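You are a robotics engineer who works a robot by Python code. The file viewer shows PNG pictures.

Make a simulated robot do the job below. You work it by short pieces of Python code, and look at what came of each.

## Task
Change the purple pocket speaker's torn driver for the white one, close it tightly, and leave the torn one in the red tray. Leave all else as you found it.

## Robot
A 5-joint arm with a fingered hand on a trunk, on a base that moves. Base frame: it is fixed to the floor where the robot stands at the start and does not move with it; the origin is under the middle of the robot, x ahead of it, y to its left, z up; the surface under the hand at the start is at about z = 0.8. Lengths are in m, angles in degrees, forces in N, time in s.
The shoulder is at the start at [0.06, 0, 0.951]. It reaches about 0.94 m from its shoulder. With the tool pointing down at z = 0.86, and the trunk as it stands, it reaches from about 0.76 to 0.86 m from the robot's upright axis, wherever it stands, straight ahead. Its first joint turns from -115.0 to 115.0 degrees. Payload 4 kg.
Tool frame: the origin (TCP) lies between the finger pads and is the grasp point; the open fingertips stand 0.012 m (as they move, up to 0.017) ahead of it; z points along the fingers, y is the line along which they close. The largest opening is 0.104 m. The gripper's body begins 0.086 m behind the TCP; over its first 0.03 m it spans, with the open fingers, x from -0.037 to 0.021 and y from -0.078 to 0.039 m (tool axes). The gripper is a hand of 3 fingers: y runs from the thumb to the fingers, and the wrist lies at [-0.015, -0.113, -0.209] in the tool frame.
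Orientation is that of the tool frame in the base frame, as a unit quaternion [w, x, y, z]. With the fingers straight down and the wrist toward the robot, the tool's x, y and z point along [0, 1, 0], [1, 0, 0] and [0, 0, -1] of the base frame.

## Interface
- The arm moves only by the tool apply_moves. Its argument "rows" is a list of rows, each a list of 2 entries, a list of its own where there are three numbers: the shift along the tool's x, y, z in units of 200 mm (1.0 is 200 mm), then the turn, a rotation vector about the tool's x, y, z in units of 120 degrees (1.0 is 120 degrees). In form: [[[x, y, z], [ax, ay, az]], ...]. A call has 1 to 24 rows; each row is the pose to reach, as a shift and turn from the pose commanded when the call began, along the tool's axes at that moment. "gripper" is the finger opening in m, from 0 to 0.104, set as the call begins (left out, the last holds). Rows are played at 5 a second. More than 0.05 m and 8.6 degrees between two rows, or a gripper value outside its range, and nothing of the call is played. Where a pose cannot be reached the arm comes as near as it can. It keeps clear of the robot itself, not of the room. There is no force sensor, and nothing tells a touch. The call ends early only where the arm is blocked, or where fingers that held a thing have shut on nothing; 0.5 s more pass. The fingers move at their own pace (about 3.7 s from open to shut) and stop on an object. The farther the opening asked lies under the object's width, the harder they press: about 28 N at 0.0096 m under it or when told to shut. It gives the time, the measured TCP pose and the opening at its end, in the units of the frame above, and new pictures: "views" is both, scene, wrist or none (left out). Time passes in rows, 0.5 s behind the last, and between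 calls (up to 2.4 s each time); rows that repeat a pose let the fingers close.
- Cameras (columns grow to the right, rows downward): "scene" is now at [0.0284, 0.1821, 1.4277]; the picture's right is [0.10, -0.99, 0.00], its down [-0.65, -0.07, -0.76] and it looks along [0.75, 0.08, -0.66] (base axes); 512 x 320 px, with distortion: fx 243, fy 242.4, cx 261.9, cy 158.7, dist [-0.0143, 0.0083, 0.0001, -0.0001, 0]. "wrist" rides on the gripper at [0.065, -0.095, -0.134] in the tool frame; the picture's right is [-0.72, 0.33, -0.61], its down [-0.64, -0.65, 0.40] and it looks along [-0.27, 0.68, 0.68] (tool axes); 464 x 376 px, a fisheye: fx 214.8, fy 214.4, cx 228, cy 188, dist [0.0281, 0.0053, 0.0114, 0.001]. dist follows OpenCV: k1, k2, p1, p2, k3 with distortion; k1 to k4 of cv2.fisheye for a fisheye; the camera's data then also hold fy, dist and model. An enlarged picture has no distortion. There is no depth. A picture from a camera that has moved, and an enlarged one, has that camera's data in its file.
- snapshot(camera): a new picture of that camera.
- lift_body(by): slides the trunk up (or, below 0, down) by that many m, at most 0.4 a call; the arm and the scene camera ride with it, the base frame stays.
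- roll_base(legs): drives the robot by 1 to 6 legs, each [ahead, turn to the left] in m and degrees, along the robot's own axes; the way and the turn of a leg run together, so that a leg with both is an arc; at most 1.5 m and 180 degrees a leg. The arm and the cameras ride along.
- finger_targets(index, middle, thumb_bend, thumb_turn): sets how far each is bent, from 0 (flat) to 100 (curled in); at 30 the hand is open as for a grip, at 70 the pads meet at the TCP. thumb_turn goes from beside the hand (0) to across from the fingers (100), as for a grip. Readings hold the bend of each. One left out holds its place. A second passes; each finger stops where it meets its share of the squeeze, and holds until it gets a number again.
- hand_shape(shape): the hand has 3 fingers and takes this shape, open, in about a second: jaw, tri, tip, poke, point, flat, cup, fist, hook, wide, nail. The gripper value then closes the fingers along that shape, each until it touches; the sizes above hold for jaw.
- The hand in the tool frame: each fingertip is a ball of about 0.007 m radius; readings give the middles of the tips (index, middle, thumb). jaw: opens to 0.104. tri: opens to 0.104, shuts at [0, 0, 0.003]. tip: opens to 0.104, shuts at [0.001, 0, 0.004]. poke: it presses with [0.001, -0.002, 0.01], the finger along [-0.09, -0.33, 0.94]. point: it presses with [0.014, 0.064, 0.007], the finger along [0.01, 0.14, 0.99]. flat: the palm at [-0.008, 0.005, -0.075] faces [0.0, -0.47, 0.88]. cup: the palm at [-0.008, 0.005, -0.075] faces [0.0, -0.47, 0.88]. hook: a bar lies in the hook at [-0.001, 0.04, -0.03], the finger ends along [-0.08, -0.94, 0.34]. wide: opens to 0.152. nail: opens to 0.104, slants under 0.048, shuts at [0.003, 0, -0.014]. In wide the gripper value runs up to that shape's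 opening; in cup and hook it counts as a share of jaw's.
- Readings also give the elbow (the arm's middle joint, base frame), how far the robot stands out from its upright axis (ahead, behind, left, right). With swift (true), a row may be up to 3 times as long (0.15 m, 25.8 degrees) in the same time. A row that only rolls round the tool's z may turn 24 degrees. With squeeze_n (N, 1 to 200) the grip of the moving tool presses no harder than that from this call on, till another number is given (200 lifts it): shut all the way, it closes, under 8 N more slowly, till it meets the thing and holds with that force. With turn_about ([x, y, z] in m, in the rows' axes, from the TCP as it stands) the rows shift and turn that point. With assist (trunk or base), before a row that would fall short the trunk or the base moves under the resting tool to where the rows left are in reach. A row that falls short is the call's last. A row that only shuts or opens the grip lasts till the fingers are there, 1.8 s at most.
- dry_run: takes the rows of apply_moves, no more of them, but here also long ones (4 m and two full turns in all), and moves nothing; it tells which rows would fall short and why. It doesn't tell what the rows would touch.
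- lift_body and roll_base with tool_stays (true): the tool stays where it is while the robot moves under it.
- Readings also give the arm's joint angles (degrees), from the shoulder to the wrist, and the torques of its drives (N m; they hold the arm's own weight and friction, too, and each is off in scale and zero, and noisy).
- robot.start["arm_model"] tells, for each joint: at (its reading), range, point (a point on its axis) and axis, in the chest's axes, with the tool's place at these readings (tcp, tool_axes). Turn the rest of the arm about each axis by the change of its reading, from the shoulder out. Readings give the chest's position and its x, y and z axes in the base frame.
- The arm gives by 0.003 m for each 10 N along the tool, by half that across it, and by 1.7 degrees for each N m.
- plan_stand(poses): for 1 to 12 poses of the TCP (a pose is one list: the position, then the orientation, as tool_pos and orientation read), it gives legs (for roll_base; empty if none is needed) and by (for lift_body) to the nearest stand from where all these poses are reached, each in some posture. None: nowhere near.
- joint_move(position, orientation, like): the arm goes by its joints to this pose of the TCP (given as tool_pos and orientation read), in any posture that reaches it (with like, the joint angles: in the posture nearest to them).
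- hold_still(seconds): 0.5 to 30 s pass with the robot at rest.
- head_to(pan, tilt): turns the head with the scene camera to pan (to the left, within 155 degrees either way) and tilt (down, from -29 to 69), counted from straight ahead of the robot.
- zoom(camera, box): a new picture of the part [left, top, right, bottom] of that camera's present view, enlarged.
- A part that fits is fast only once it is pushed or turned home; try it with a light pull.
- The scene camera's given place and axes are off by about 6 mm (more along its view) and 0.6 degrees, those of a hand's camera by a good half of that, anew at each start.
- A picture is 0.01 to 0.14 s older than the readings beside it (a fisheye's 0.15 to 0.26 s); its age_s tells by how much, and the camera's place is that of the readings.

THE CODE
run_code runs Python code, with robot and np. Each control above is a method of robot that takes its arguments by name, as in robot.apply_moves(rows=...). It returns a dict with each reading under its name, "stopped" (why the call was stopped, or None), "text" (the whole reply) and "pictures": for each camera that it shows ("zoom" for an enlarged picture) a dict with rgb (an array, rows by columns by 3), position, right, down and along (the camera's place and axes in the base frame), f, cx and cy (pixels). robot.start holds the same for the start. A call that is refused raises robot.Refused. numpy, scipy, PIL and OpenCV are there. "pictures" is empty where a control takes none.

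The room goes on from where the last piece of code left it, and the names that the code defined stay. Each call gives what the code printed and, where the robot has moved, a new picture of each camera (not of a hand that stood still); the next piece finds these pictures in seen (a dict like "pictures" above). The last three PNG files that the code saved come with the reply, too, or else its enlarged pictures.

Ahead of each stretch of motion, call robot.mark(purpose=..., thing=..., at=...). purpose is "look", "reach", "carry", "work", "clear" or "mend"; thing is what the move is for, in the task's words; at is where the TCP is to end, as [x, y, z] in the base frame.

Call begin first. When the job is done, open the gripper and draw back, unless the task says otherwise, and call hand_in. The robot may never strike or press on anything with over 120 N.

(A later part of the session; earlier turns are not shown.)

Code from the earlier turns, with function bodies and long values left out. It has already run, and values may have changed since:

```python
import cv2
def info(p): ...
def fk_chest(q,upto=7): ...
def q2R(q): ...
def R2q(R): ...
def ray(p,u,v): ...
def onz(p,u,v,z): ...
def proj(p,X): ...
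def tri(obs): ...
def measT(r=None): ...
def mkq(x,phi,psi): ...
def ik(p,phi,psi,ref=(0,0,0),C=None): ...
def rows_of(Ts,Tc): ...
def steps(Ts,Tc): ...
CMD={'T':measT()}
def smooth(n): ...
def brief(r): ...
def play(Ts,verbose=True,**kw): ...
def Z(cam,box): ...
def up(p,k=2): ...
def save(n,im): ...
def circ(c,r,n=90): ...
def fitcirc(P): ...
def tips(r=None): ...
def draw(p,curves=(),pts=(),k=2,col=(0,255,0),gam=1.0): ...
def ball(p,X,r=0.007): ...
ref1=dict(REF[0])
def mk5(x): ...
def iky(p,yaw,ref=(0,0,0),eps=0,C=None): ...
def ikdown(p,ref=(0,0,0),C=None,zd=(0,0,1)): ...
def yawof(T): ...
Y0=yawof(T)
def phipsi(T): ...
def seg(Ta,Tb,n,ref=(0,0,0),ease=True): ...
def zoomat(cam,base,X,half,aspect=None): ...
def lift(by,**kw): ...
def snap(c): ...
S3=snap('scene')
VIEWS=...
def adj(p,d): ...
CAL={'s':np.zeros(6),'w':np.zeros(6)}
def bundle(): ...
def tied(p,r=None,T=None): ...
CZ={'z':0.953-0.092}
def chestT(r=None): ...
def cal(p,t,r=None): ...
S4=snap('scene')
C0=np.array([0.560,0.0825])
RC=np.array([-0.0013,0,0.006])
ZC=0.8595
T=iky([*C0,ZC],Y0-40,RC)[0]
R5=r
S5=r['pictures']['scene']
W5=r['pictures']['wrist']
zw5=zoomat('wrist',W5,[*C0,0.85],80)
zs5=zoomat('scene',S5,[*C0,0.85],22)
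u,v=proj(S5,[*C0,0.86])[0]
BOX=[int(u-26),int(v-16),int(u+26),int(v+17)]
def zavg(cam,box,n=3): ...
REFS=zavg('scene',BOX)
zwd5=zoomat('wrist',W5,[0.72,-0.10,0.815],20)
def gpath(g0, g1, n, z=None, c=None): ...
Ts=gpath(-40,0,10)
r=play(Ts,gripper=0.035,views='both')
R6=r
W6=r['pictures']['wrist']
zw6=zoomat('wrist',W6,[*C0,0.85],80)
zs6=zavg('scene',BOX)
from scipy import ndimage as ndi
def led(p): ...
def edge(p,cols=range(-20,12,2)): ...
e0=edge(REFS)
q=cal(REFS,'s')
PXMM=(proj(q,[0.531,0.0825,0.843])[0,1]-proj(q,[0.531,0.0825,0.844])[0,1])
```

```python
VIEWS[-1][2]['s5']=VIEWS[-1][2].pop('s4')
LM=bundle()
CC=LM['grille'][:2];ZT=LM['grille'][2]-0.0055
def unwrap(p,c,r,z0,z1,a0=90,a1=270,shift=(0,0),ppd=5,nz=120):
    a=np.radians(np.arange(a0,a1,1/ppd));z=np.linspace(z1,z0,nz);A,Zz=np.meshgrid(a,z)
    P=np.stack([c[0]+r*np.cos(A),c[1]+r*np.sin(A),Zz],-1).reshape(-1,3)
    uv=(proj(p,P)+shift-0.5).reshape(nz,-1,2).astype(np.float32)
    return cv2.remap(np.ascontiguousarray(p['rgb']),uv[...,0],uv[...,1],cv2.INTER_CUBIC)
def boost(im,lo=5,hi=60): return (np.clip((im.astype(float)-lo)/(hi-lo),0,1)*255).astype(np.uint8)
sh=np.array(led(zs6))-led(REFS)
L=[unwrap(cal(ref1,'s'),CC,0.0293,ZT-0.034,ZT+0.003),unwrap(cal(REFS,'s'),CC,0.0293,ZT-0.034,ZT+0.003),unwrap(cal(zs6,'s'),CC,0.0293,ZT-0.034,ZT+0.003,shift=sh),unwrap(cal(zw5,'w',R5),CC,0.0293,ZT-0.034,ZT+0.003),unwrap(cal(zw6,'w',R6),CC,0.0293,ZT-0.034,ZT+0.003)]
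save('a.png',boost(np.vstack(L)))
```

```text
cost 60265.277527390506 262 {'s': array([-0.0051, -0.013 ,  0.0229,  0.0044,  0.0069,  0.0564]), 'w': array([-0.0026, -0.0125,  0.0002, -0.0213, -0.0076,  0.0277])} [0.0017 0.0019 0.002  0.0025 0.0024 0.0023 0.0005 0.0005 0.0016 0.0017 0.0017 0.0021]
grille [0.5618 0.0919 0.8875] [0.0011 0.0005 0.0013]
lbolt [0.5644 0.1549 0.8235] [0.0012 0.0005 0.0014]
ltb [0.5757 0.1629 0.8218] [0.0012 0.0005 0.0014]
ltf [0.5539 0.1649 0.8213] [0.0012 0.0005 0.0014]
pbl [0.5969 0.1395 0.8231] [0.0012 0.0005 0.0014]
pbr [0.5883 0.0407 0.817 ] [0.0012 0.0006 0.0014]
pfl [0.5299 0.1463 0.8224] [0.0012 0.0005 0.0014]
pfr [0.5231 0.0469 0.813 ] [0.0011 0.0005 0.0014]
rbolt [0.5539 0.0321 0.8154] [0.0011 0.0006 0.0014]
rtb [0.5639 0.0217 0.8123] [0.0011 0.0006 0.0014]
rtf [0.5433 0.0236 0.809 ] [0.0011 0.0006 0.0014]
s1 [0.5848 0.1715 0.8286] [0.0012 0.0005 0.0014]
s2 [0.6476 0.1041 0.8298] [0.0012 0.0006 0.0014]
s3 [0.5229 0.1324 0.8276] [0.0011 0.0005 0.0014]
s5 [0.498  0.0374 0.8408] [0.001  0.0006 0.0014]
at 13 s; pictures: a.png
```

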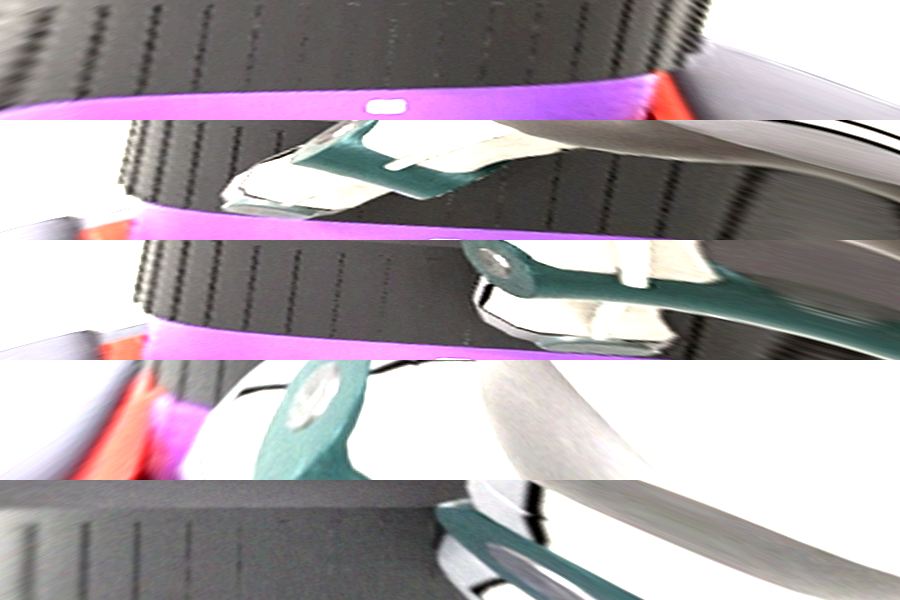

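```python
VIEWS[-1][2]['s4']=VIEWS[-1][2].pop('s5')
ALL=list(VIEWS);VIEWS=ALL[:6];LM=bundle()
for t,p,o in ALL[3:]:
    q=adj(p,CAL[t])
    print(t,p['f'],p['position'],p['along'],{k:np.round(proj(q,LM[k])[0]*2-o[k],0).tolist() for k in o if k in LM})
for p in [S3,S4,S5,zs5,REFS,zs6]: print(info(p))
```

```text
cost 36.60856200948612 178 {'s': array([ 0.0034,  0.0025, -0.0028,  0.0002, -0.0053, -0.0115]), 'w': array([ 0.0024, -0.0018,  0.0013,  0.0026, -0.0006, -0.0024])} [0.0021 0.0023 0.0023 0.0028 0.0027 0.003  0.0008 0.0008 0.0022 0.0021 0.0022 0.0025]
grille [0.5618 0.0818 0.8781] [0.0016 0.001  0.0023]
lbolt [0.5655 0.1465 0.8036] [0.0018 0.0009 0.0026]
ltb [0.5777 0.1554 0.8003] [0.0018 0.0009 0.0026]
ltf [0.5544 0.1567 0.7998] [0.0018 0.0009 0.0026]
pbl [0.6005 0.1315 0.8032] [0.0018 0.001  0.0026]
pbr [0.5937 0.0281 0.8037] [0.0017 0.0012 0.0026]
pfl [0.529  0.136  0.8029] [0.0017 0.0009 0.0026]
pfr [0.5228 0.0329 0.804 ] [0.0015 0.0011 0.0026]
rbolt [0.5579 0.0177 0.8028] [0.0016 0.0012 0.0026]
rtb [0.5686 0.0072 0.8005] [0.0016 0.0013 0.0026]
rtf [0.5455 0.0089 0.8   ] [0.0015 0.0012 0.0026]
s1 [0.5923 0.167  0.797 ] [0.0019 0.0009 0.0026]
s2 [0.6652 0.0953 0.7969] [0.002  0.0011 0.0026]
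s3 [0.5249 0.122  0.7969] [0.0016 0.0009 0.0026]
s5 [0.4808 0.0326 0.7969] [0.0014 0.0011 0.0026]
w 548.3 [0.4625 0.1108 1.0638] [ 0.6631 -0.2252 -0.7139] {'grille': [-1.0, -0.0], 'lbolt': [-2.0, -1.0], 'ltf': [-2.0, -1.0], 'ltb': [-1.0, -1.0], 'pbl': [-2.0, -0.0], 'pfl': [-3.0, -2.0], 'pfr': [-1.0, -2.0], 's1': [-2.0, 0.0], 's2': [-0.0, -1.0], 's3': [-2.0, -1.0], 's5': [-1.0, -1.0]}
s 1433.9 [0.0285 0.182  1.3357] [ 0.7511  0.0761 -0.6558] {'lbolt': [-0.0, 1.0], 'rbolt': [-1.0, 1.0], 'ltf': [-0.0, 1.0], 'ltb': [0.0, 1.0], 'pbl': [1.0, 1.0], 'pfl': [1.0, 3.0], 'pfr': [-0.0, 0.0], 'pbr': [-1.0, 0.0], 'rtb': [-2.0, 1.0], 'rtf': [-1.0, 1.0], 's1': [-1.0, 0.0], 's3': [-1.0, -0.0]}
w 174.3 [0.4442 0.3732 1.091 ] [ 0.7115  0.1737 -0.6809] {'lbolt': [0.0, -1.0]}
w 525.7 [0.4675 0.1111 1.0107] [ 0.6631 -0.2252 -0.7139] {'grille': [2.0, 13.0], 'lbolt': [1.0, 8.0], 'ltf': [2.0, 9.0], 'ltb': [3.0, 8.0], 'pbl': [1.0, 7.0], 'pfl': [-0.0, 7.0], 'pfr': [2.0, 4.0], 's1': [2.0, 9.0], 's2': [1.0, 7.0], 's3': [1.0, 10.0]}
s 1746.6 [0.0284 0.182  1.2806] [ 0.7512  0.0762 -0.6557] {'grille': [15.0, 1.0], 'lbolt': [-0.0, 1.0], 'rbolt': [-2.0, 2.0], 'ltf': [-0.0, 3.0], 'ltb': [-0.0, 0.0], 'pbl': [1.0, 2.0], 'pfl': [-0.0, 7.0], 'pbr': [0.0, 2.0], 'rtb': [-1.0, 2.0], 'rtf': [-0.0, 4.0], 's1': [-1.0, 2.0]}
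w 527.4 [0.4579 0.1342 0.998 ] [ 0.7156 -0.1743 -0.6765] {'grille': [-10.0, 9.0], 'lbolt': [-11.0, 4.0], 'ltf': [-10.0, 2.0], 'ltb': [-10.0, 4.0], 'pbl': [-11.0, 3.0], 'pfl': [-10.0, 2.0], 'pfr': [-15.0, 10.0], 'rtf': [-13.0, 8.0], 's1': [-8.0, 5.0], 's2': [-7.0, 4.0], 's3': [-15.0, 6.0]}
{'position': array([0.0285, 0.182 , 1.3357]), 'right': array([ 0.1009, -0.9949,  0.0001]), 'down': array([-0.6524, -0.0663, -0.755 ]), 'along': array([ 0.7511,  0.0761, -0.6558]), 'f': 243.0, 'cx': 261.9, 'cy': 158.7, 'fy': 242.4, 'dist': array([-0.0143,  0.0083,  0.0001, -0.0001,  0.    ]), 'model': 'radial', 'age_s': 0.025}
{'position': array([0.0284, 0.182 , 1.2807]), 'right': array([ 0.1009, -0.9949,  0.0001]), 'down': array([-0.6523, -0.0662, -0.755 ]), 'along': array([ 0.7512,  0.0761, -0.6557]), 'f': 243.0, 'cx': 261.9, 'cy': 158.7, 'fy': 242.4, 'dist': array([-0.0143,  0.0083,  0.0001, -0.0001,  0.    ]), 'model': 'radial', 'age_s': 0.022}
{'position': array([0.0284, 0.182 , 1.2806]), 'right': array([ 0.101 , -0.9949,  0.0001]), 'down': array([-0.6524, -0.0663, -0.755 ]), 'along': array([ 0.7512,  0.0762, -0.6557]), 'f': 243.0, 'cx': 261.9, 'cy': 158.7, 'fy': 242.4, 'dist': array([-0.0143,  0.0083,  0.0001, -0.0001,  0.    ]), 'model': 'radial', 'age_s': 0.04}
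{'position': array([0.0284, 0.182 , 1.2806]), 'right': array([ 0.101 , -0.9949,  0.0001]), 'down': array([-0.6524, -0.0663, -0.755 ]), 'along': array([ 0.7512,  0.0762, -0.6557]), 'f': 1746.6, 'cx': -137.1, 'cy': 201.1, 'age_s': 0.04}
{'position': array([0.0284, 0.182 , 1.2806]), 'right': array([ 0.101 , -0.9949,  0.0001]), 'down': array([-0.6524, -0.0663, -0.755 ]), 'along': array([ 0.7512,  0.0762, -0.6557]), 'f': 2343.5, 'cx': -276.3, 'cy': 239.5, 'age_s': 0.04}
{'position': array([0.0288, 0.1811, 1.2808]), 'right': array([ 0.1006, -0.9949, -0.0007]), 'down': array([-0.6526, -0.0654, -0.7549]), 'along': array([ 0.751 ,  0.0764, -0.6559]), 'f': 2343.5, 'cx': -276.3, 'cy': 239.5, 'age_s': 0.041}
at 13 s; pictures: none, as the robot has not moved
```

```python
VIEWS=list(ALL);del VIEWS[7][2]['grille'];VIEWS[8][2]['s6']=VIEWS[8][2].pop('s4')
LM=bundle()
CC=LM['grille'][:2];ZT=LM['grille'][2]-0.0055
L=[unwrap(cal(ref1,'s'),CC,0.0293,ZT-0.034,ZT+0.003),unwrap(cal(REFS,'s'),CC,0.0293,ZT-0.034,ZT+0.003),unwrap(cal(zs6,'s'),CC,0.0293,ZT-0.034,ZT+0.003),unwrap(cal(zw5,'w',R5),CC,0.0293,ZT-0.034,ZT+0.003),unwrap(cal(zw6,'w',R6),CC,0.0293,ZT-0.034,ZT+0.003)]
save('a.png',boost(np.vstack(L)))
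def topview(p,c,z,half=0.035,n=500):
    s=np.linspace(half,-half,n);Y,X=np.meshgrid(s,s)
    P=np.stack([c[0]+X,c[1]+Y,np.full_like(X,z)],-1).reshape(-1,3)
    uv=(proj(p,P)-0.5).reshape(n,n,2).astype(np.float32)
    return cv2.remap(np.ascontiguousarray(p['rgb']),uv[...,0],uv[...,1],cv2.INTER_CUBIC)
save('b.png',boost(np.hstack([topview(cal(zw5,'w',R5),CC,ZT),topview(cal(zw6,'w',R6),CC,ZT)]),15,60))
```

```text
cost 108.73487685112327 258 {'s': array([ 0.004 ,  0.002 , -0.0026,  0.0017, -0.0069, -0.0146]), 'w': array([ 0.0021, -0.0022, -0.0019,  0.0038, -0.0015, -0.0036])} [0.0018 0.0019 0.002  0.0024 0.0024 0.0023 0.0005 0.0006 0.0016 0.0017 0.0017 0.0021]
grille [0.5604 0.0831 0.8822] [0.0011 0.0005 0.0013]
lbolt [0.5639 0.1473 0.8081] [0.0013 0.0005 0.0015]
ltb [0.576  0.1562 0.8047] [0.0013 0.0005 0.0015]
ltf [0.5527 0.1574 0.8045] [0.0013 0.0005 0.0015]
pbl [0.5987 0.1324 0.8079] [0.0013 0.0006 0.0015]
pbr [0.5921 0.0297 0.8086] [0.0012 0.0006 0.0015]
pfl [0.5274 0.1366 0.808 ] [0.0012 0.0005 0.0015]
pfr [0.5216 0.0343 0.8089] [0.0011 0.0006 0.0015]
rbolt [0.5565 0.0192 0.8078] [0.0011 0.0006 0.0015]
rtb [0.5671 0.0088 0.8055] [0.0011 0.0006 0.0015]
rtf [0.5443 0.0105 0.8051] [0.0011 0.0006 0.0015]
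s1 [0.5904 0.1677 0.8018] [0.0013 0.0006 0.0015]
s2 [0.6631 0.0966 0.8018] [0.0013 0.0006 0.0015]
s3 [0.5236 0.1227 0.8018] [0.0012 0.0005 0.0015]
s5 [0.4798 0.034  0.8018] [0.0011 0.0006 0.0015]
at 13 s; pictures: a.png, b.png
```

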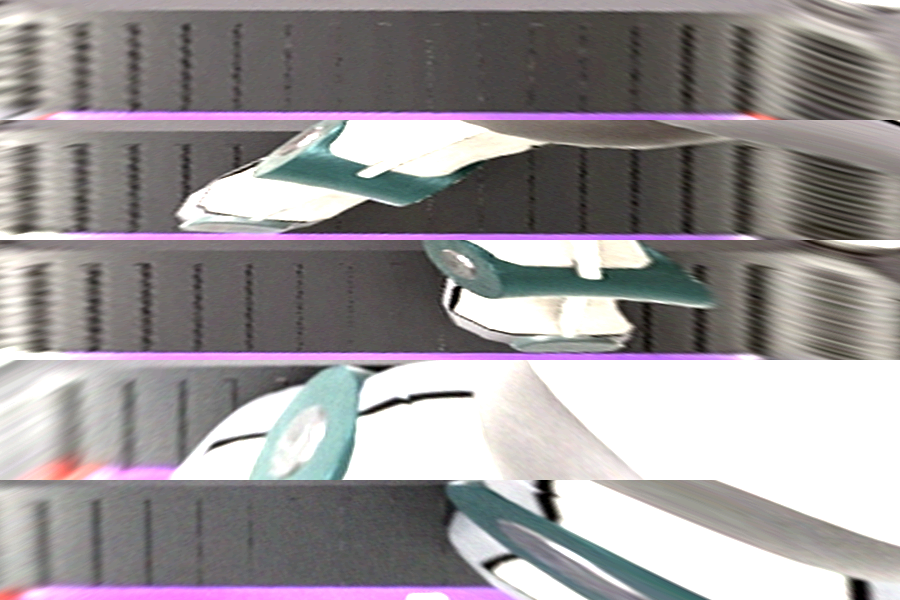

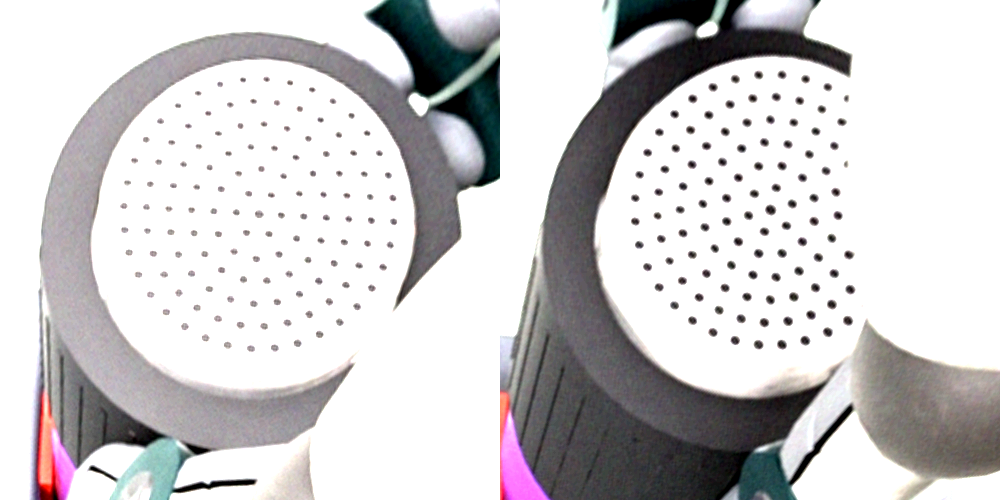

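```python
C0=np.array([0.5607,0.0823]);RC=np.array([-0.0013,0,0.001]);ZC=0.8640
Ts=gpath(0,40,8);print(steps(Ts,CMD['T']).max(0))
r=play(Ts,gripper=0.04,squeeze_n=10,views='both');R7=r
def ribphase(p):
    U=unwrap(cal(p,'s'),CC,0.0293,ZT-0.026,ZT-0.004,a0=100,a1=130)[:,:,1].astype(float);v=np.median(U,0);a=np.arange(100,130,0.2)
    v=v-np.polyval(np.polyfit(a,v,2),a);c=(-v*np.exp(2j*np.pi*a/10)).sum();return (np.angle(c)/2*np.pi*10)%10
def status(r,show=True):
    W=r['pictures']['wrist'] if 'wrist' in r['pictures'] else snap('wrist')
    zw=zoomat('wrist',W,[*C0,0.85],80);zs=zavg('scene',BOX)
    try: print('rise mm',np.round((edge(zs)-e0)/PXMM,2),'rib phase',ribphase(zs),'ref',ribphase(REFS))
    except Exception as ex: print(ex)
    if show: save('a.png',draw(zw,gam=0.6));save('b.png',draw(zs,gam=0.5))
    print(tips(),fitcirc(tips()));return zw,zs
zw7,zs7=status(r)
```

```text
[0.0008 6.68  ]
stopped : None
time_s : 15.4
tool_pos : [0.5594, 0.0832, 0.8645]
orientation : [0.27, 0.344, 0.893, -0.106]
finger_gap : 0.0509
bend : [50.0, 50.0, 50.0, 100.0]
fingertips : [[0.0064, 0.0335, 0.0037], [-0.0115, 0.0334, 0.0045], [0.0012, -0.0346, 0.0032]]
joint angles : [-11.3, -4.4, 0.0, 116.8, 0.0, 19.3, -48.1]
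joint torques : [0.77, -11.46, -0.6, -5.06, 0.04, -0.03, 0.29]
chest position : [0.0002, -0.0007, 0.8053]
robot x, y, heading : [-0.0003, 0.0035, 0.1]
err pos [-0.0001 -0.0002  0.0004] rot [ 0.2141  0.2168 -0.0465]
rise mm [0.23 0.15 0.23 0.19 0.23 0.26 0.19 0.15 0.23 0.23 0.23 0.23 0.19 0.26 0.23 0.23] rib phase 4.535921337735388 ref 5.280668996022172
[[0.5795 0.1102 0.8578]
 [0.5908 0.0998 0.867 ]
 [0.5367 0.057  0.8613]] (array([0.5624, 0.0802]), np.float64(0.03454541149804856), np.float64(7.18937722494045e-16))
at 15 s; pictures: scene, wrist, a.png, b.png
```

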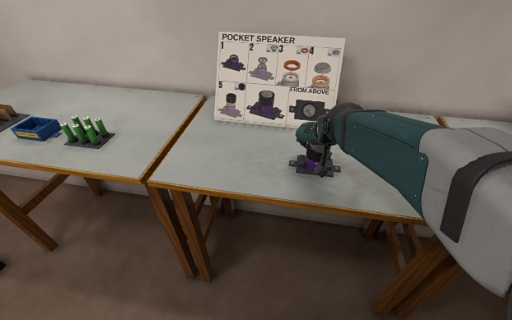

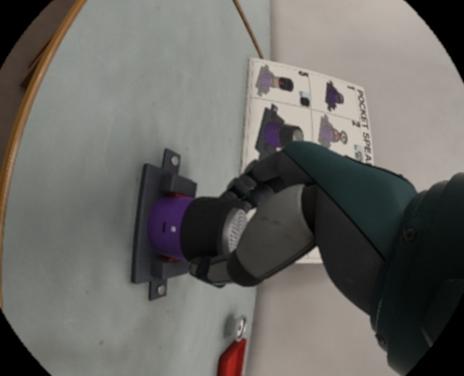

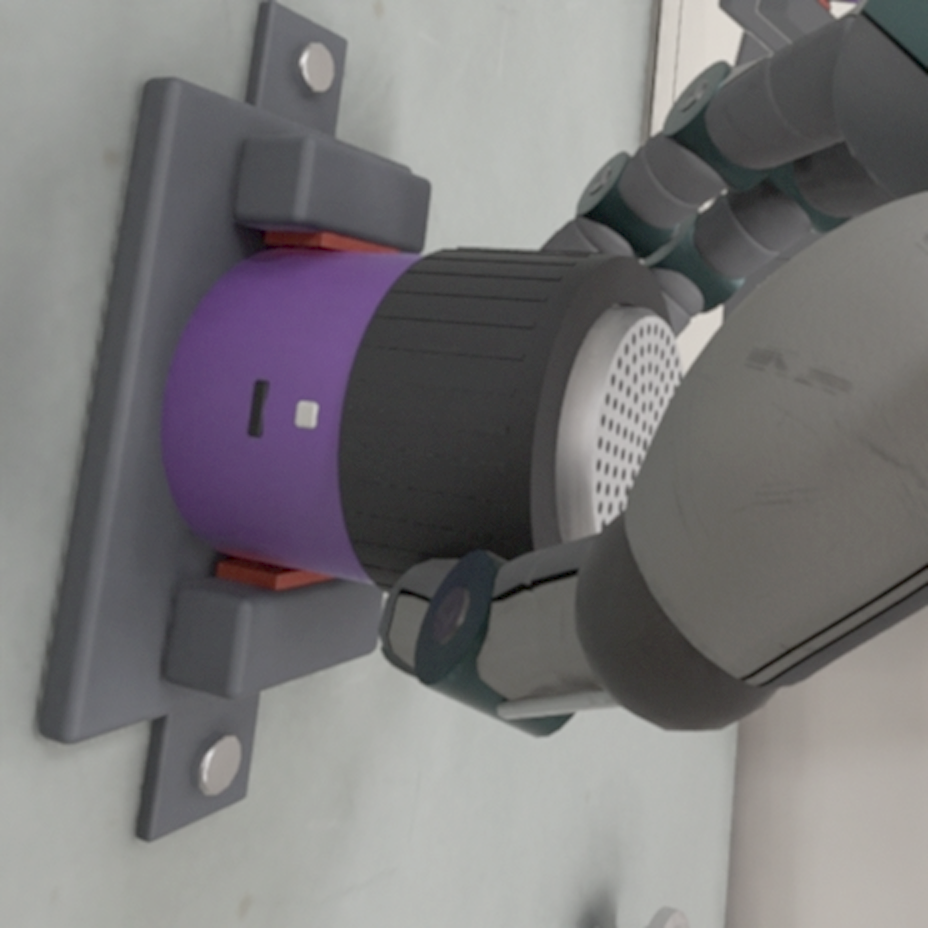

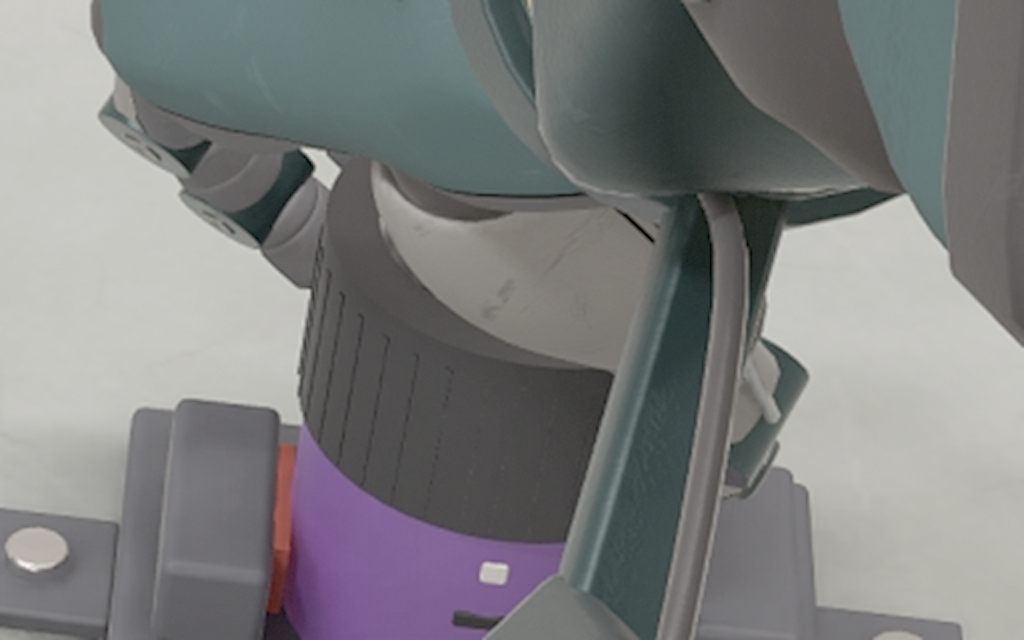

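```python
VIEWS.append(('w',tied(zw7,R7),dict(lbolt=(318,67),rbolt=(221,764),ltb=(347,40),ltf=(272,1),pfl=(167,78),pfr=(64,743),rtf=(147,841),rtb=(246,797),s3=(112,155),s1=(379,7),s4=(245,907))))
def back(g0,g1,z=None,n=14,op=0.068,**kw):
    z=ZC if z is None else z
    zc=(CMD['T']@np.r_[RC,1])[2]
    Ts=[CMD['T'].copy()]+gpath(g0,g1,n,z=(zc,z));assert steps(Ts,CMD['T']).max(0)[1]<8.5
    return play(Ts,gripper=op,verbose=False,**kw)
def turn(g0,g1,sq=10,dz=0.001,n=14,hold=1,gr=0.04):
    zc=(CMD['T']@np.r_[RC,1])[2]
    Ts=[CMD['T'].copy()]*hold+gpath(g0,g1,n,z=(zc,zc+dz));assert steps(Ts,CMD['T']).max(0)[1]<8.5
    return play(Ts,gripper=gr,squeeze_n=sq,views='both')
r=back(40,-40,views='both');brief(r);R8=r;zw8,zs8=status(r)
```

```text
err pos [-0.0015 -0.0009 -0.0012] rot [-0.0395 -0.1006 -0.2031]
stopped : None
time_s : 19.5
tool_pos : [0.5595, 0.0818, 0.8644]
orientation : [-0.145, 0.834, 0.463, 0.264]
finger_gap : 0.0695
bend : [44.0, 44.0, 43.0, 99.0]
fingertips : [[0.0065, 0.0409, 0.0036], [-0.0104, 0.0408, 0.0037], [-0.0005, -0.0427, 0.0029]]
joint angles : [-5.1, -6.5, 0.0, 122.3, 0.0, 14.8, 49.2]
joint torques : [0.57, -11.84, -0.57, -6.12, 0.11, -0.77, 0.25]
chest position : [0.0002, -0.0007, 0.8053]
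robot x, y, heading : [-0.0003, 0.0035, 0.1]
rise mm [0.23 0.15 0.26 0.26 0.26 0.34 0.23 0.19 0.26 0.26 0.34 0.3  0.23 0.34 0.3  0.3 ] rib phase 5.762467788349483 ref 5.280668996022172
[[0.5981 0.0664 0.8653]
 [0.5907 0.0548 0.8555]
 [0.5239 0.1055 0.8616]] (array([0.5593, 0.0827]), np.float64(0.04206273027534015), np.float64(3.7197045190178703e-16))
at 19 s; pictures: scene, wrist, a.png, b.png
```

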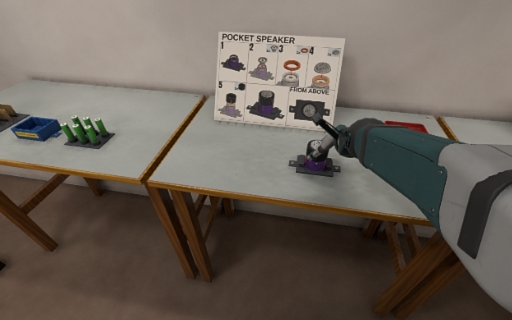

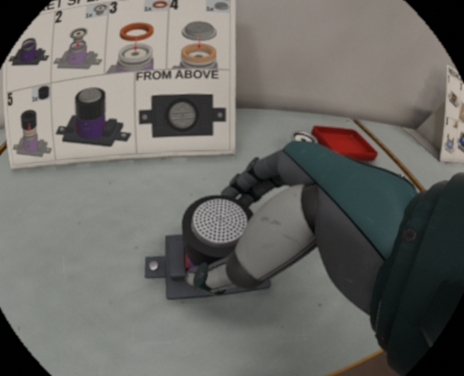

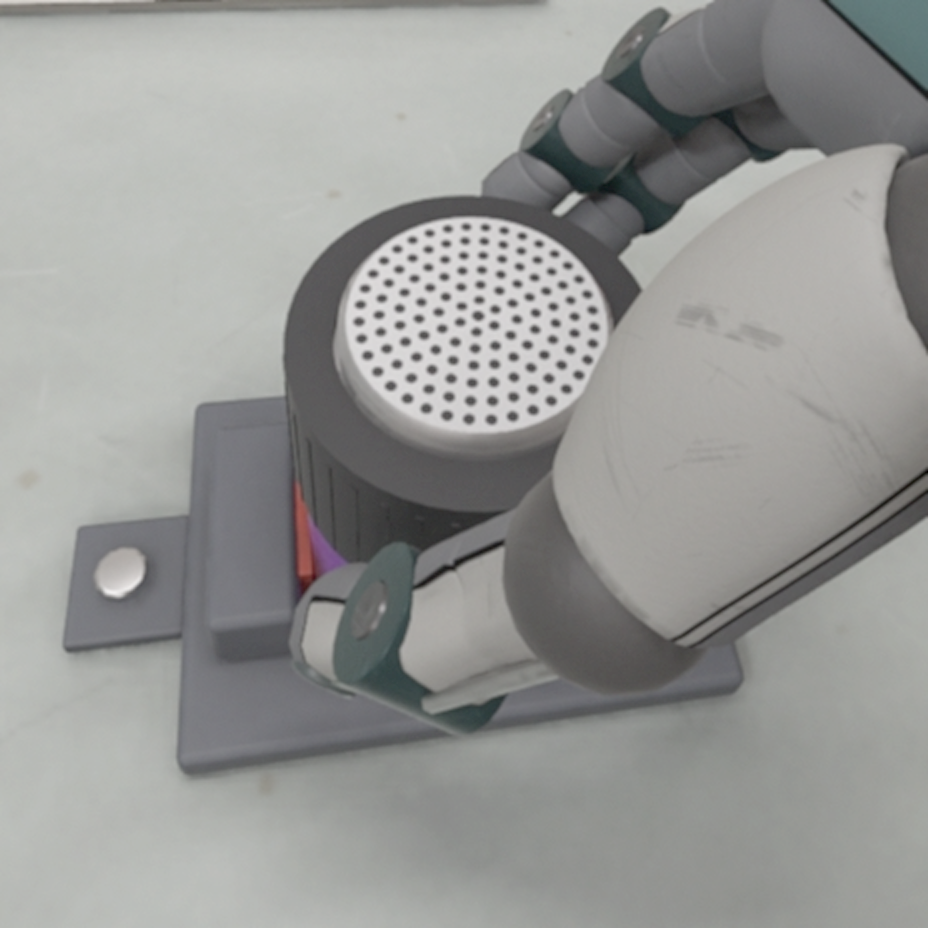

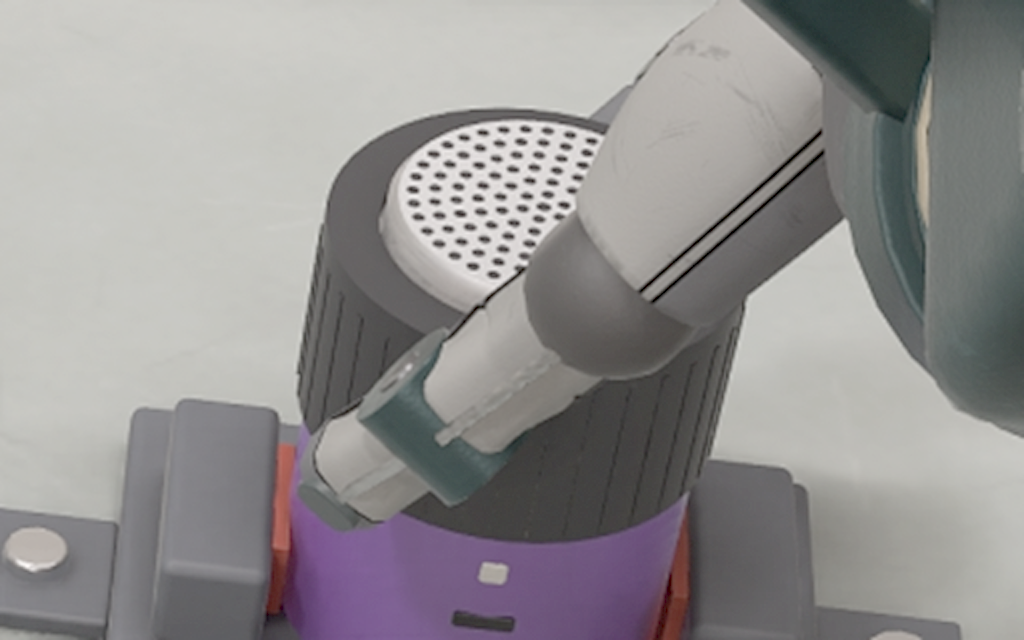

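```python
r=turn(-40,40);R9=r;zw9,zs9=status(r)
```

```text
stopped : None
time_s : 23.3
tool_pos : [0.5589, 0.0831, 0.8651]
orientation : [0.273, 0.344, 0.892, -0.105]
finger_gap : 0.051
bend : [50.0, 50.0, 50.0, 100.0]
fingertips : [[0.0065, 0.033, 0.0036], [-0.0111, 0.0331, 0.004], [0.0006, -0.0346, 0.0026]]
joint angles : [-11.4, -4.6, 0.0, 117.1, 0.0, 18.9, -48.1]
joint torques : [-0.45, -11.77, -0.67, -4.9, 0.06, -0.14, 0.24]
chest position : [0.0002, -0.0007, 0.8053]
robot x, y, heading : [-0.0003, 0.0035, 0.1]
err pos [-0.0006 -0.0003 -0.    ] rot [ 0.0057 -0.082   0.0602]
rise mm [0.64 0.56 0.6  0.49 0.56 0.56 0.49 0.49 0.6  0.53 0.53 0.53 0.49 0.64 0.6  0.53] rib phase 1.326861003083181 ref 5.280668996022172
[[0.5786 0.1098 0.8585]
 [0.5896 0.1    0.868 ]
 [0.5364 0.0568 0.8626]] (array([0.5617, 0.0799]), np.float64(0.03430865321058163), np.float64(1.5263779193101705e-15))
at 23 s; pictures: scene, wrist, a.png, b.png
```

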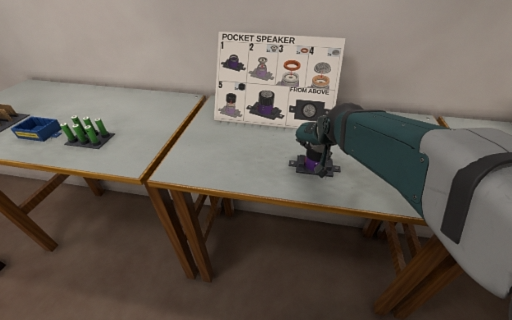

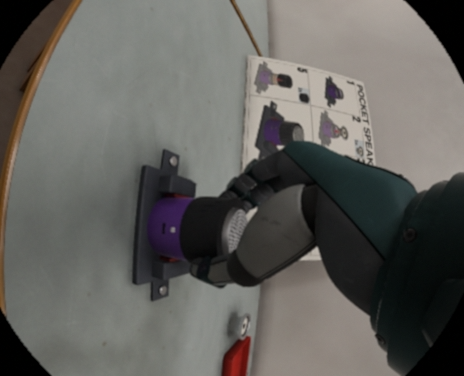

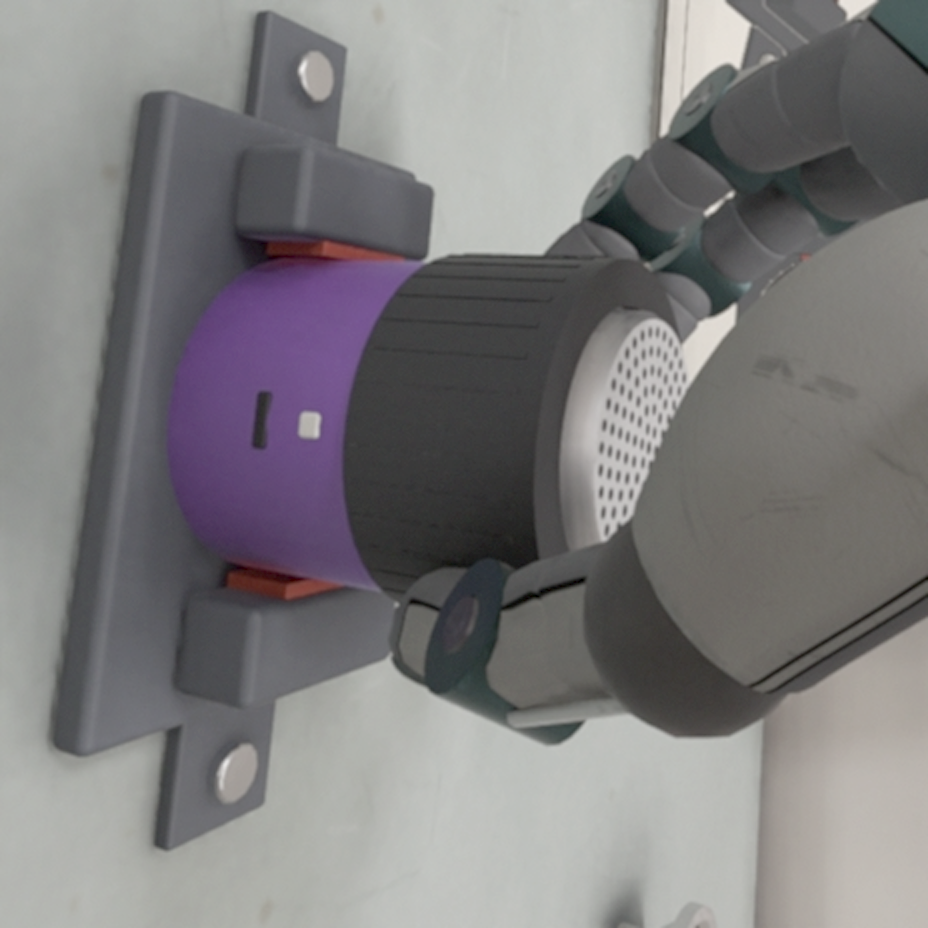

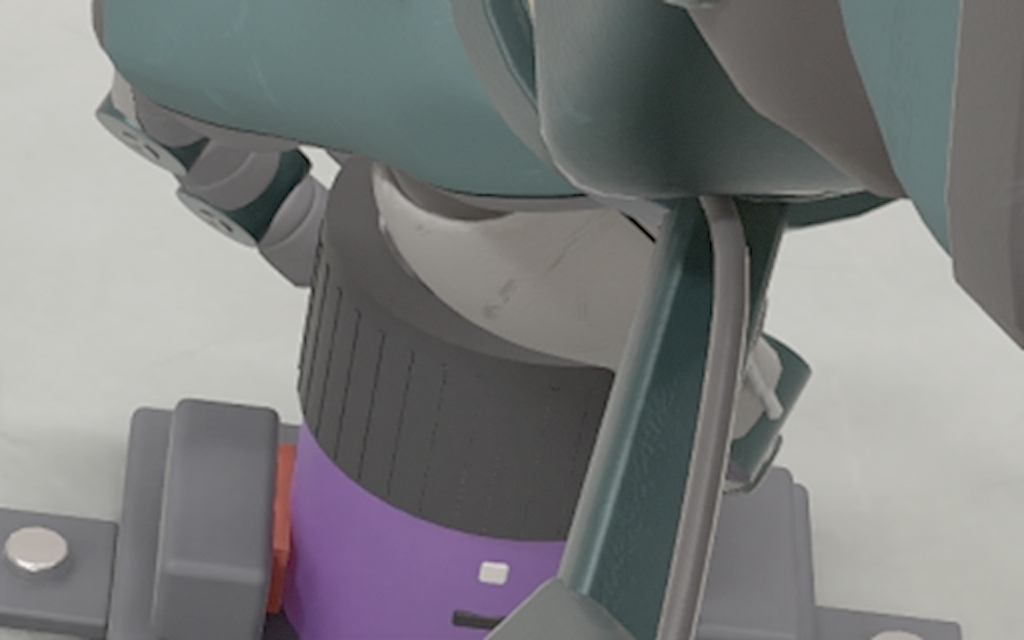

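```python
LOG=[(0.23,ribphase(zs7)),(0.56,ribphase(zs9))]
def strokes(nmax):
    for i in range(nmax):
        r=back(40,-40)
        if r['stopped']: break
        r=turn(-40,40);zw,zs=status(r)
        rise=np.median(edge(zs)-e0)/PXMM;d=rise-LOG[-1][0];LOG.append((rise,ribphase(zs)));print('== stroke',len(LOG),'rise',rise,'d',d)
        if r['stopped'] or not 0.2<d<0.45: break
strokes(2)
```

```text
err pos [-0.0011 -0.     -0.0018] rot [-0.0515 -0.0278  0.1668]
stopped : None
time_s : 31.2
tool_pos : [0.559, 0.0847, 0.8647]
orientation : [0.273, 0.343, 0.893, -0.105]
finger_gap : 0.0513
bend : [50.0, 50.0, 51.0, 100.0]
fingertips : [[0.007, 0.0323, 0.0037], [-0.0112, 0.0335, 0.004], [0.001, -0.0346, 0.0031]]
joint angles : [-11.4, -4.6, 0.0, 117.0, 0.0, 19.0, -48.2]
joint torques : [3.54, -11.77, -0.48, -5.69, 0.08, -0.68, 0.05]
chest position : [-0.0, -0.0005, 0.8053]
robot x, y, heading : [-0.0003, 0.0035, 0.1]
err pos [-0.0005  0.0013 -0.0004] rot [-0.0375 -0.0627 -0.0815]
rise mm [0.9  0.94 1.02 0.94 1.05 0.94 0.9  0.9  0.98 0.87 0.9  0.98 0.87 0.9  0.9  0.94] rib phase 4.227435084978103 ref 5.280668996022172
[[0.5778 0.1112 0.8577]
 [0.59   0.1019 0.8676]
 [0.5365 0.0584 0.8616]] (array([0.5635, 0.0799]), np.float64(0.03446362312024812), np.float64(1.4655966762922469e-15))
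== stroke 3 rise 0.9215434749354661 d 0.361543474935466
err pos [-0.0015 -0.0012 -0.0009] rot [-0.2486 -0.0244 -0.059 ]
stopped : None
time_s : 39.1
tool_pos : [0.5586, 0.0839, 0.8651]
orientation : [0.272, 0.345, 0.892, -0.105]
finger_gap : 0.0515
bend : [50.0, 50.0, 50.0, 100.0]
fingertips : [[0.0062, 0.0323, 0.0048], [-0.0104, 0.0322, 0.0042], [0.0003, -0.0342, 0.0024]]
joint angles : [-11.4, -4.5, 0.0, 116.8, 0.0, 19.2, -48.1]
joint torques : [-0.82, -11.25, -0.36, -5.23, 0.1, -0.31, 0.27]
chest position : [0.0001, -0.0008, 0.8053]
robot x, y, heading : [-0.0003, 0.0035, 0.1]
err pos [-0.0009  0.0005 -0.    ] rot [0.0763 0.0324 0.1504]
rise mm [1.28 1.24 1.28 1.24 1.32 1.35 1.24 1.2  1.24 1.17 1.24 1.24 1.13 1.24 1.24 1.24] rib phase 8.908634063916663 ref 5.280668996022172
[[0.5785 0.1095 0.8577]
 [0.5884 0.1003 0.8674]
 [0.5364 0.0579 0.8629]] (array([0.5611, 0.0807]), np.float64(0.03362788616932305), np.float64(1.117442025092785e-15))
== stroke 4 rise 1.241262639709013 d 0.3197191647735469
at 39 s; pictures: scene, wrist, a.png, b.png
```

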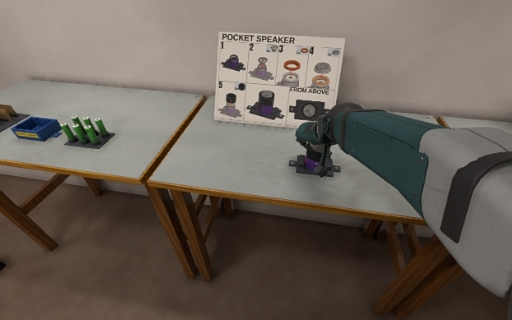

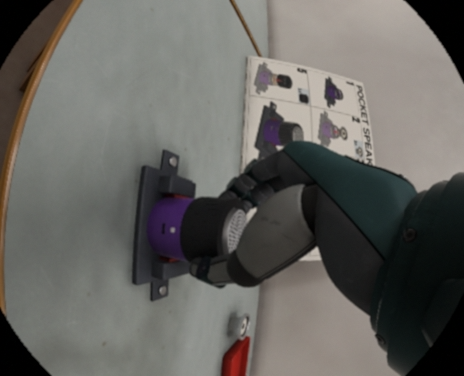

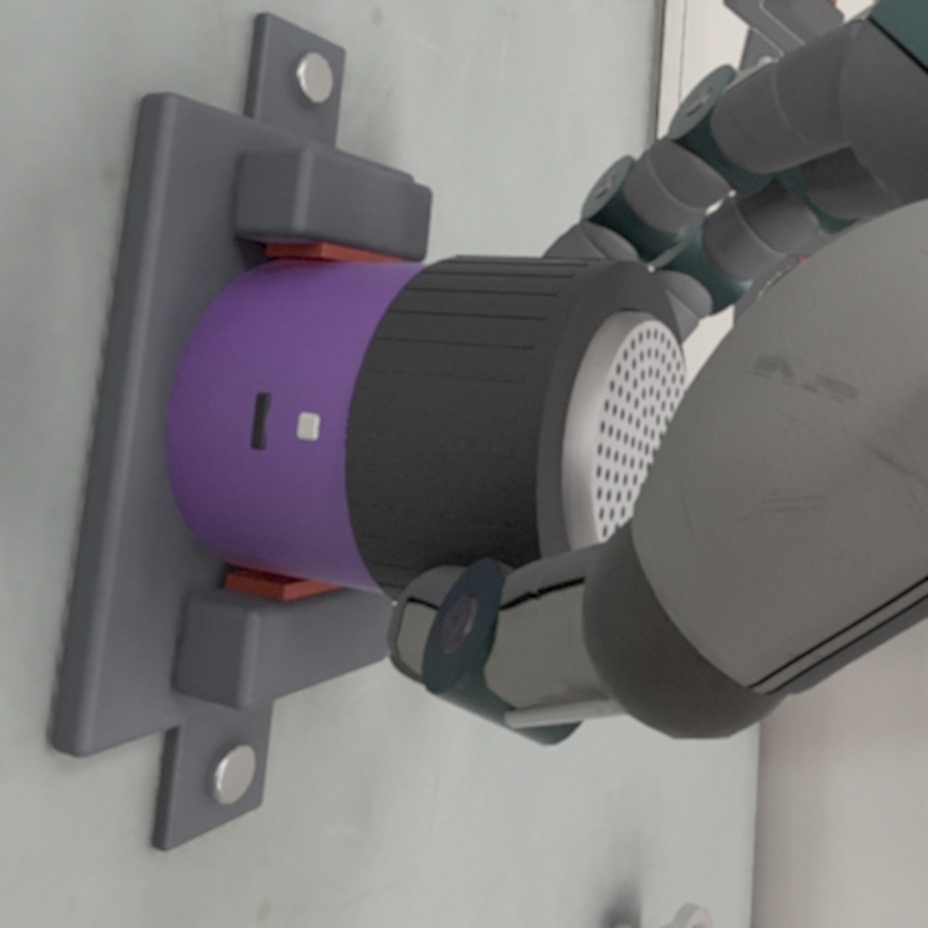

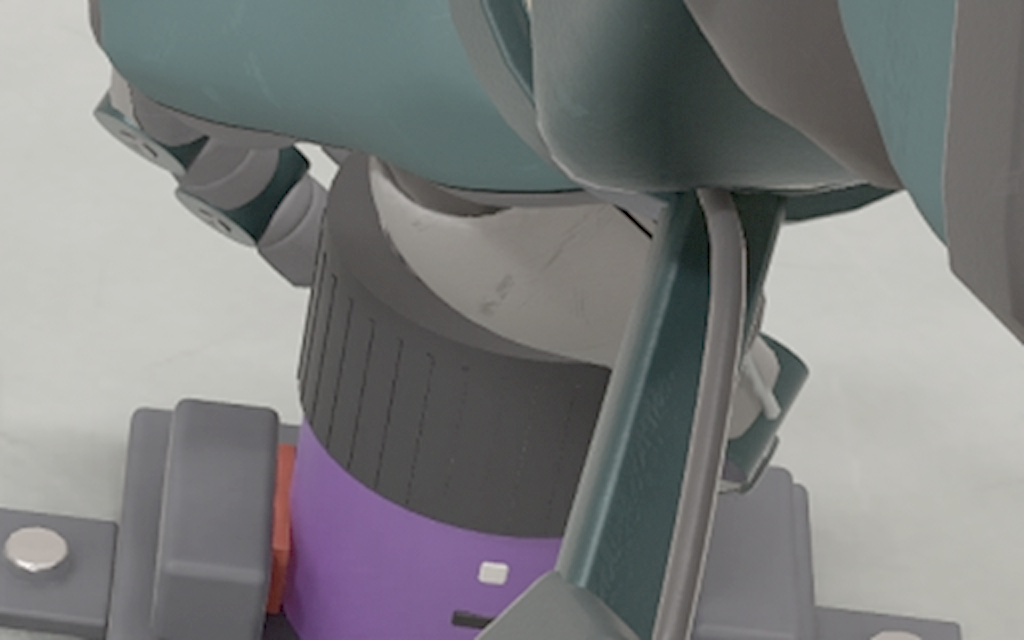

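```python
def strokes(nmax):
    for i in range(nmax):
        r=back(40,-40)
        if r['stopped']: break
        r=turn(-40,40,sq=8);zw,zs=status(r)
        rise=np.median(edge(zs)-e0)/PXMM;d=rise-LOG[-1][0];LOG.append((rise,ribphase(zs)));print('== stroke',len(LOG),'rise',rise,'d',d)
        if r['stopped'] or not 0.22<d<0.42: break
strokes(1)
```

```text
err pos [-0.0005 -0.0003 -0.0003] rot [-0.0573  0.0814  0.0015]
stopped : None
time_s : 47.0
tool_pos : [0.5586, 0.0849, 0.8639]
orientation : [0.271, 0.343, 0.893, -0.106]
finger_gap : 0.0516
bend : [50.0, 50.0, 50.0, 100.0]
fingertips : [[0.0057, 0.0327, 0.0042], [-0.0105, 0.0328, 0.0038], [0.0012, -0.0346, 0.0026]]
joint angles : [-11.4, -4.5, 0.0, 117.0, 0.0, 19.2, -48.1]
joint torques : [3.02, -13.48, -0.34, -7.04, 0.07, -1.2, 0.0]
chest position : [-0.0001, -0.0004, 0.8053]
robot x, y, heading : [-0.0003, 0.0035, 0.1]
err pos [-0.0009  0.0015 -0.0012] rot [ 0.1435  0.1024 -0.1368]
rise mm [1.28 1.32 1.35 1.35 1.39 1.35 1.35 1.28 1.17 1.2  1.32 1.28 1.17 1.24 1.2  1.28] rib phase 3.7873178010209045 ref 5.280668996022172
[[0.5787 0.1108 0.8571]
 [0.5886 0.102  0.8665]
 [0.5357 0.0589 0.8612]] (array([0.5615, 0.0813]), np.float64(0.034124714679464534), np.float64(3.9727818835487806e-16))
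== stroke 5 rise 1.2788766590941236 d 0.037614019385110664
at 47 s; pictures: scene, wrist, a.png, b.png
```

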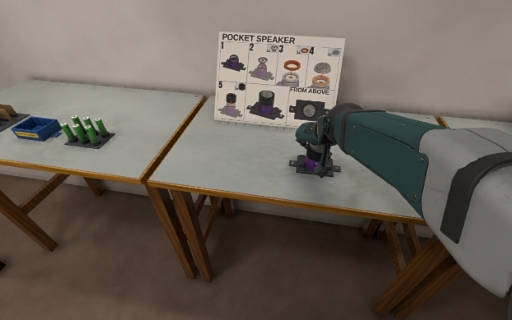

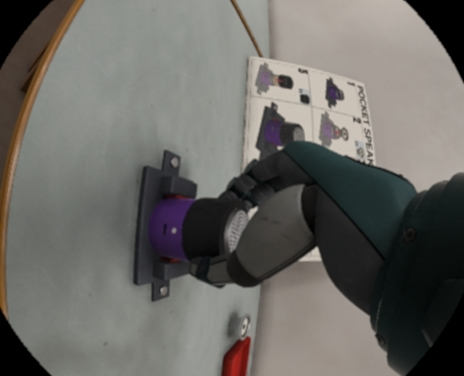

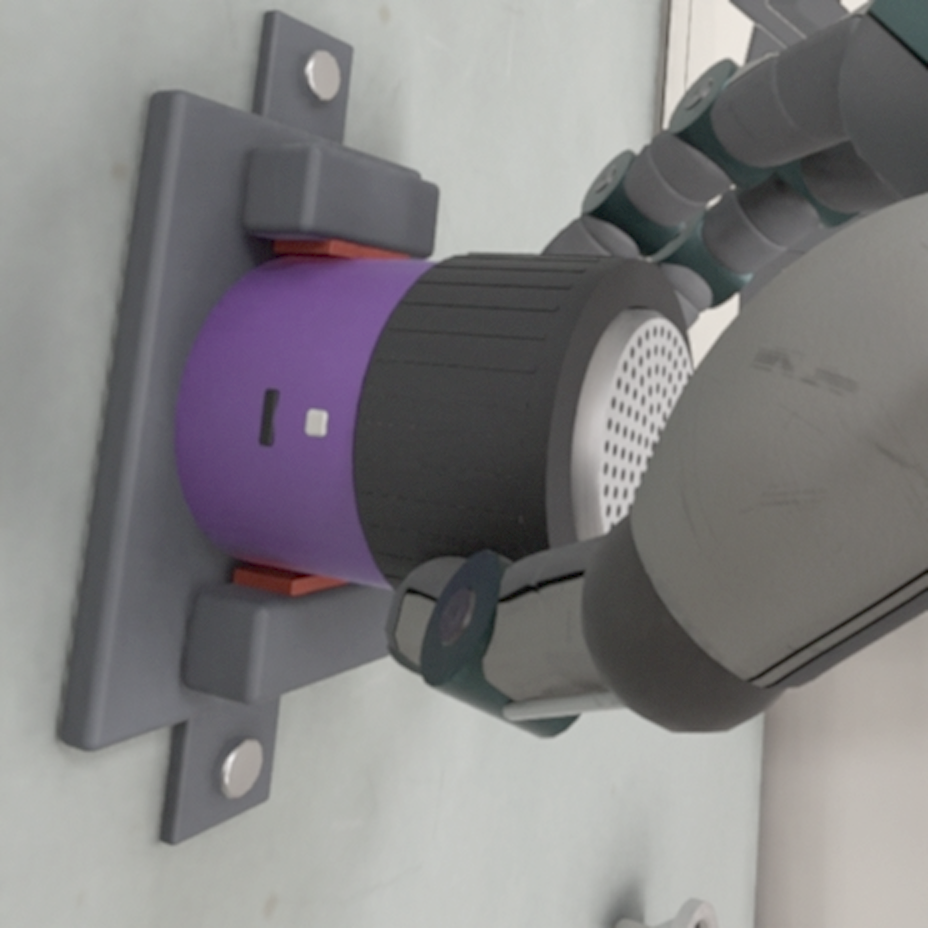

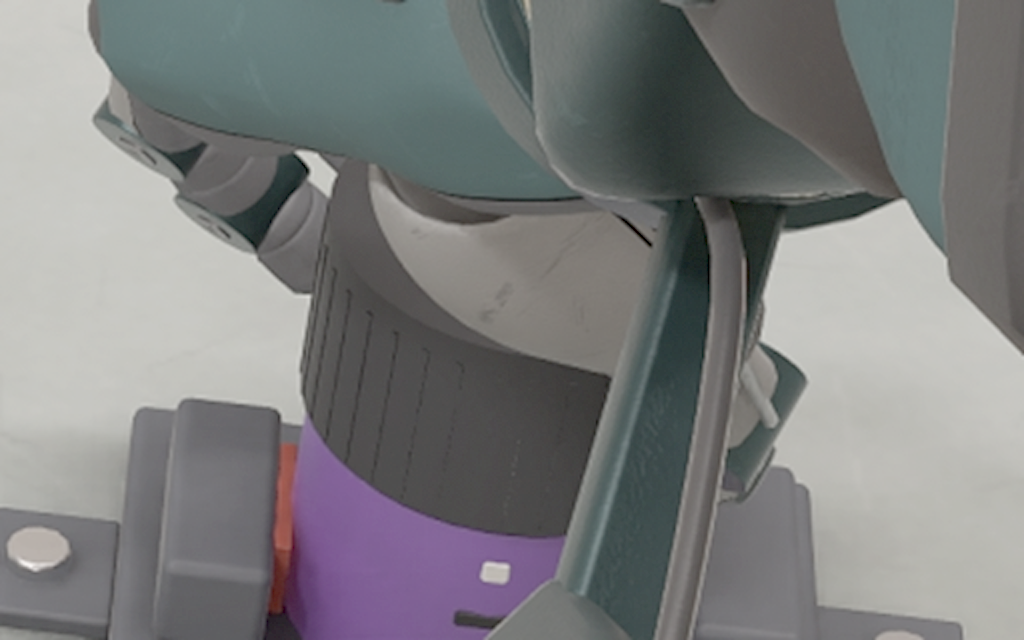

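```python
zs10=zavg('scene',BOX)
def sil(p):
    cx,cy=led(p);g=p['rgb'][:,:,1].astype(float);out=[]
    for dy in range(-160,-95,10):
        xs=np.arange(cx-115,cx-75,0.1);v=ndi.map_coordinates(g,[np.full_like(xs,cy+dy),xs],order=1);out.append(xs[np.where(v>80)[0][-1]]-cx if (v>80).any() else np.nan)
    return np.array(out)
for p in [REFS,zs7,zs9,zs10]: print(sil(p))
cols=range(-90,30,10)
def edge2(p):
    cx,cy=led(p);b=p['rgb'][:,:,2].astype(float)-p['rgb'][:,:,1];out=[]
    for c in cols:
        ys=np.arange(cy-90,cy-6,0.1);v=ndi.map_coordinates(b,[ys,np.full_like(ys,cx+c)],order=1);out.append(cy-ys[np.where(v>15)[0][0]] if (v>15).any() else np.nan)
    return np.array(out)
for p in [zs9,zs10]: print((edge2(p)-edge2(zs7))/PXMM)
```

```text
[-88.6 -90.1 -91.7 -93.3 -95.  -96.7 -98.2]
[   nan -106.8  -91.7  -93.1  -94.8  -96.6  -98.2]
[   nan -107.4  -91.6  -93.2  -94.9  -96.6  -97. ]
[   nan -112.2 -100.8  -93.2  -94.7  -96.4  -97.5]
[0.4514 0.2633 0.3009 0.2633 0.2633 0.3009 0.3385 0.4138 0.3009 0.3009 0.3385 0.3761]
[1.8055 1.5422 1.5422 1.3917 1.2789 1.2413 1.2413 1.1284 1.2036 1.0908 1.1284 1.0156]
at 47 s; pictures: 097_zoom.png, 098_zoom.png, 099_zoom.png
```

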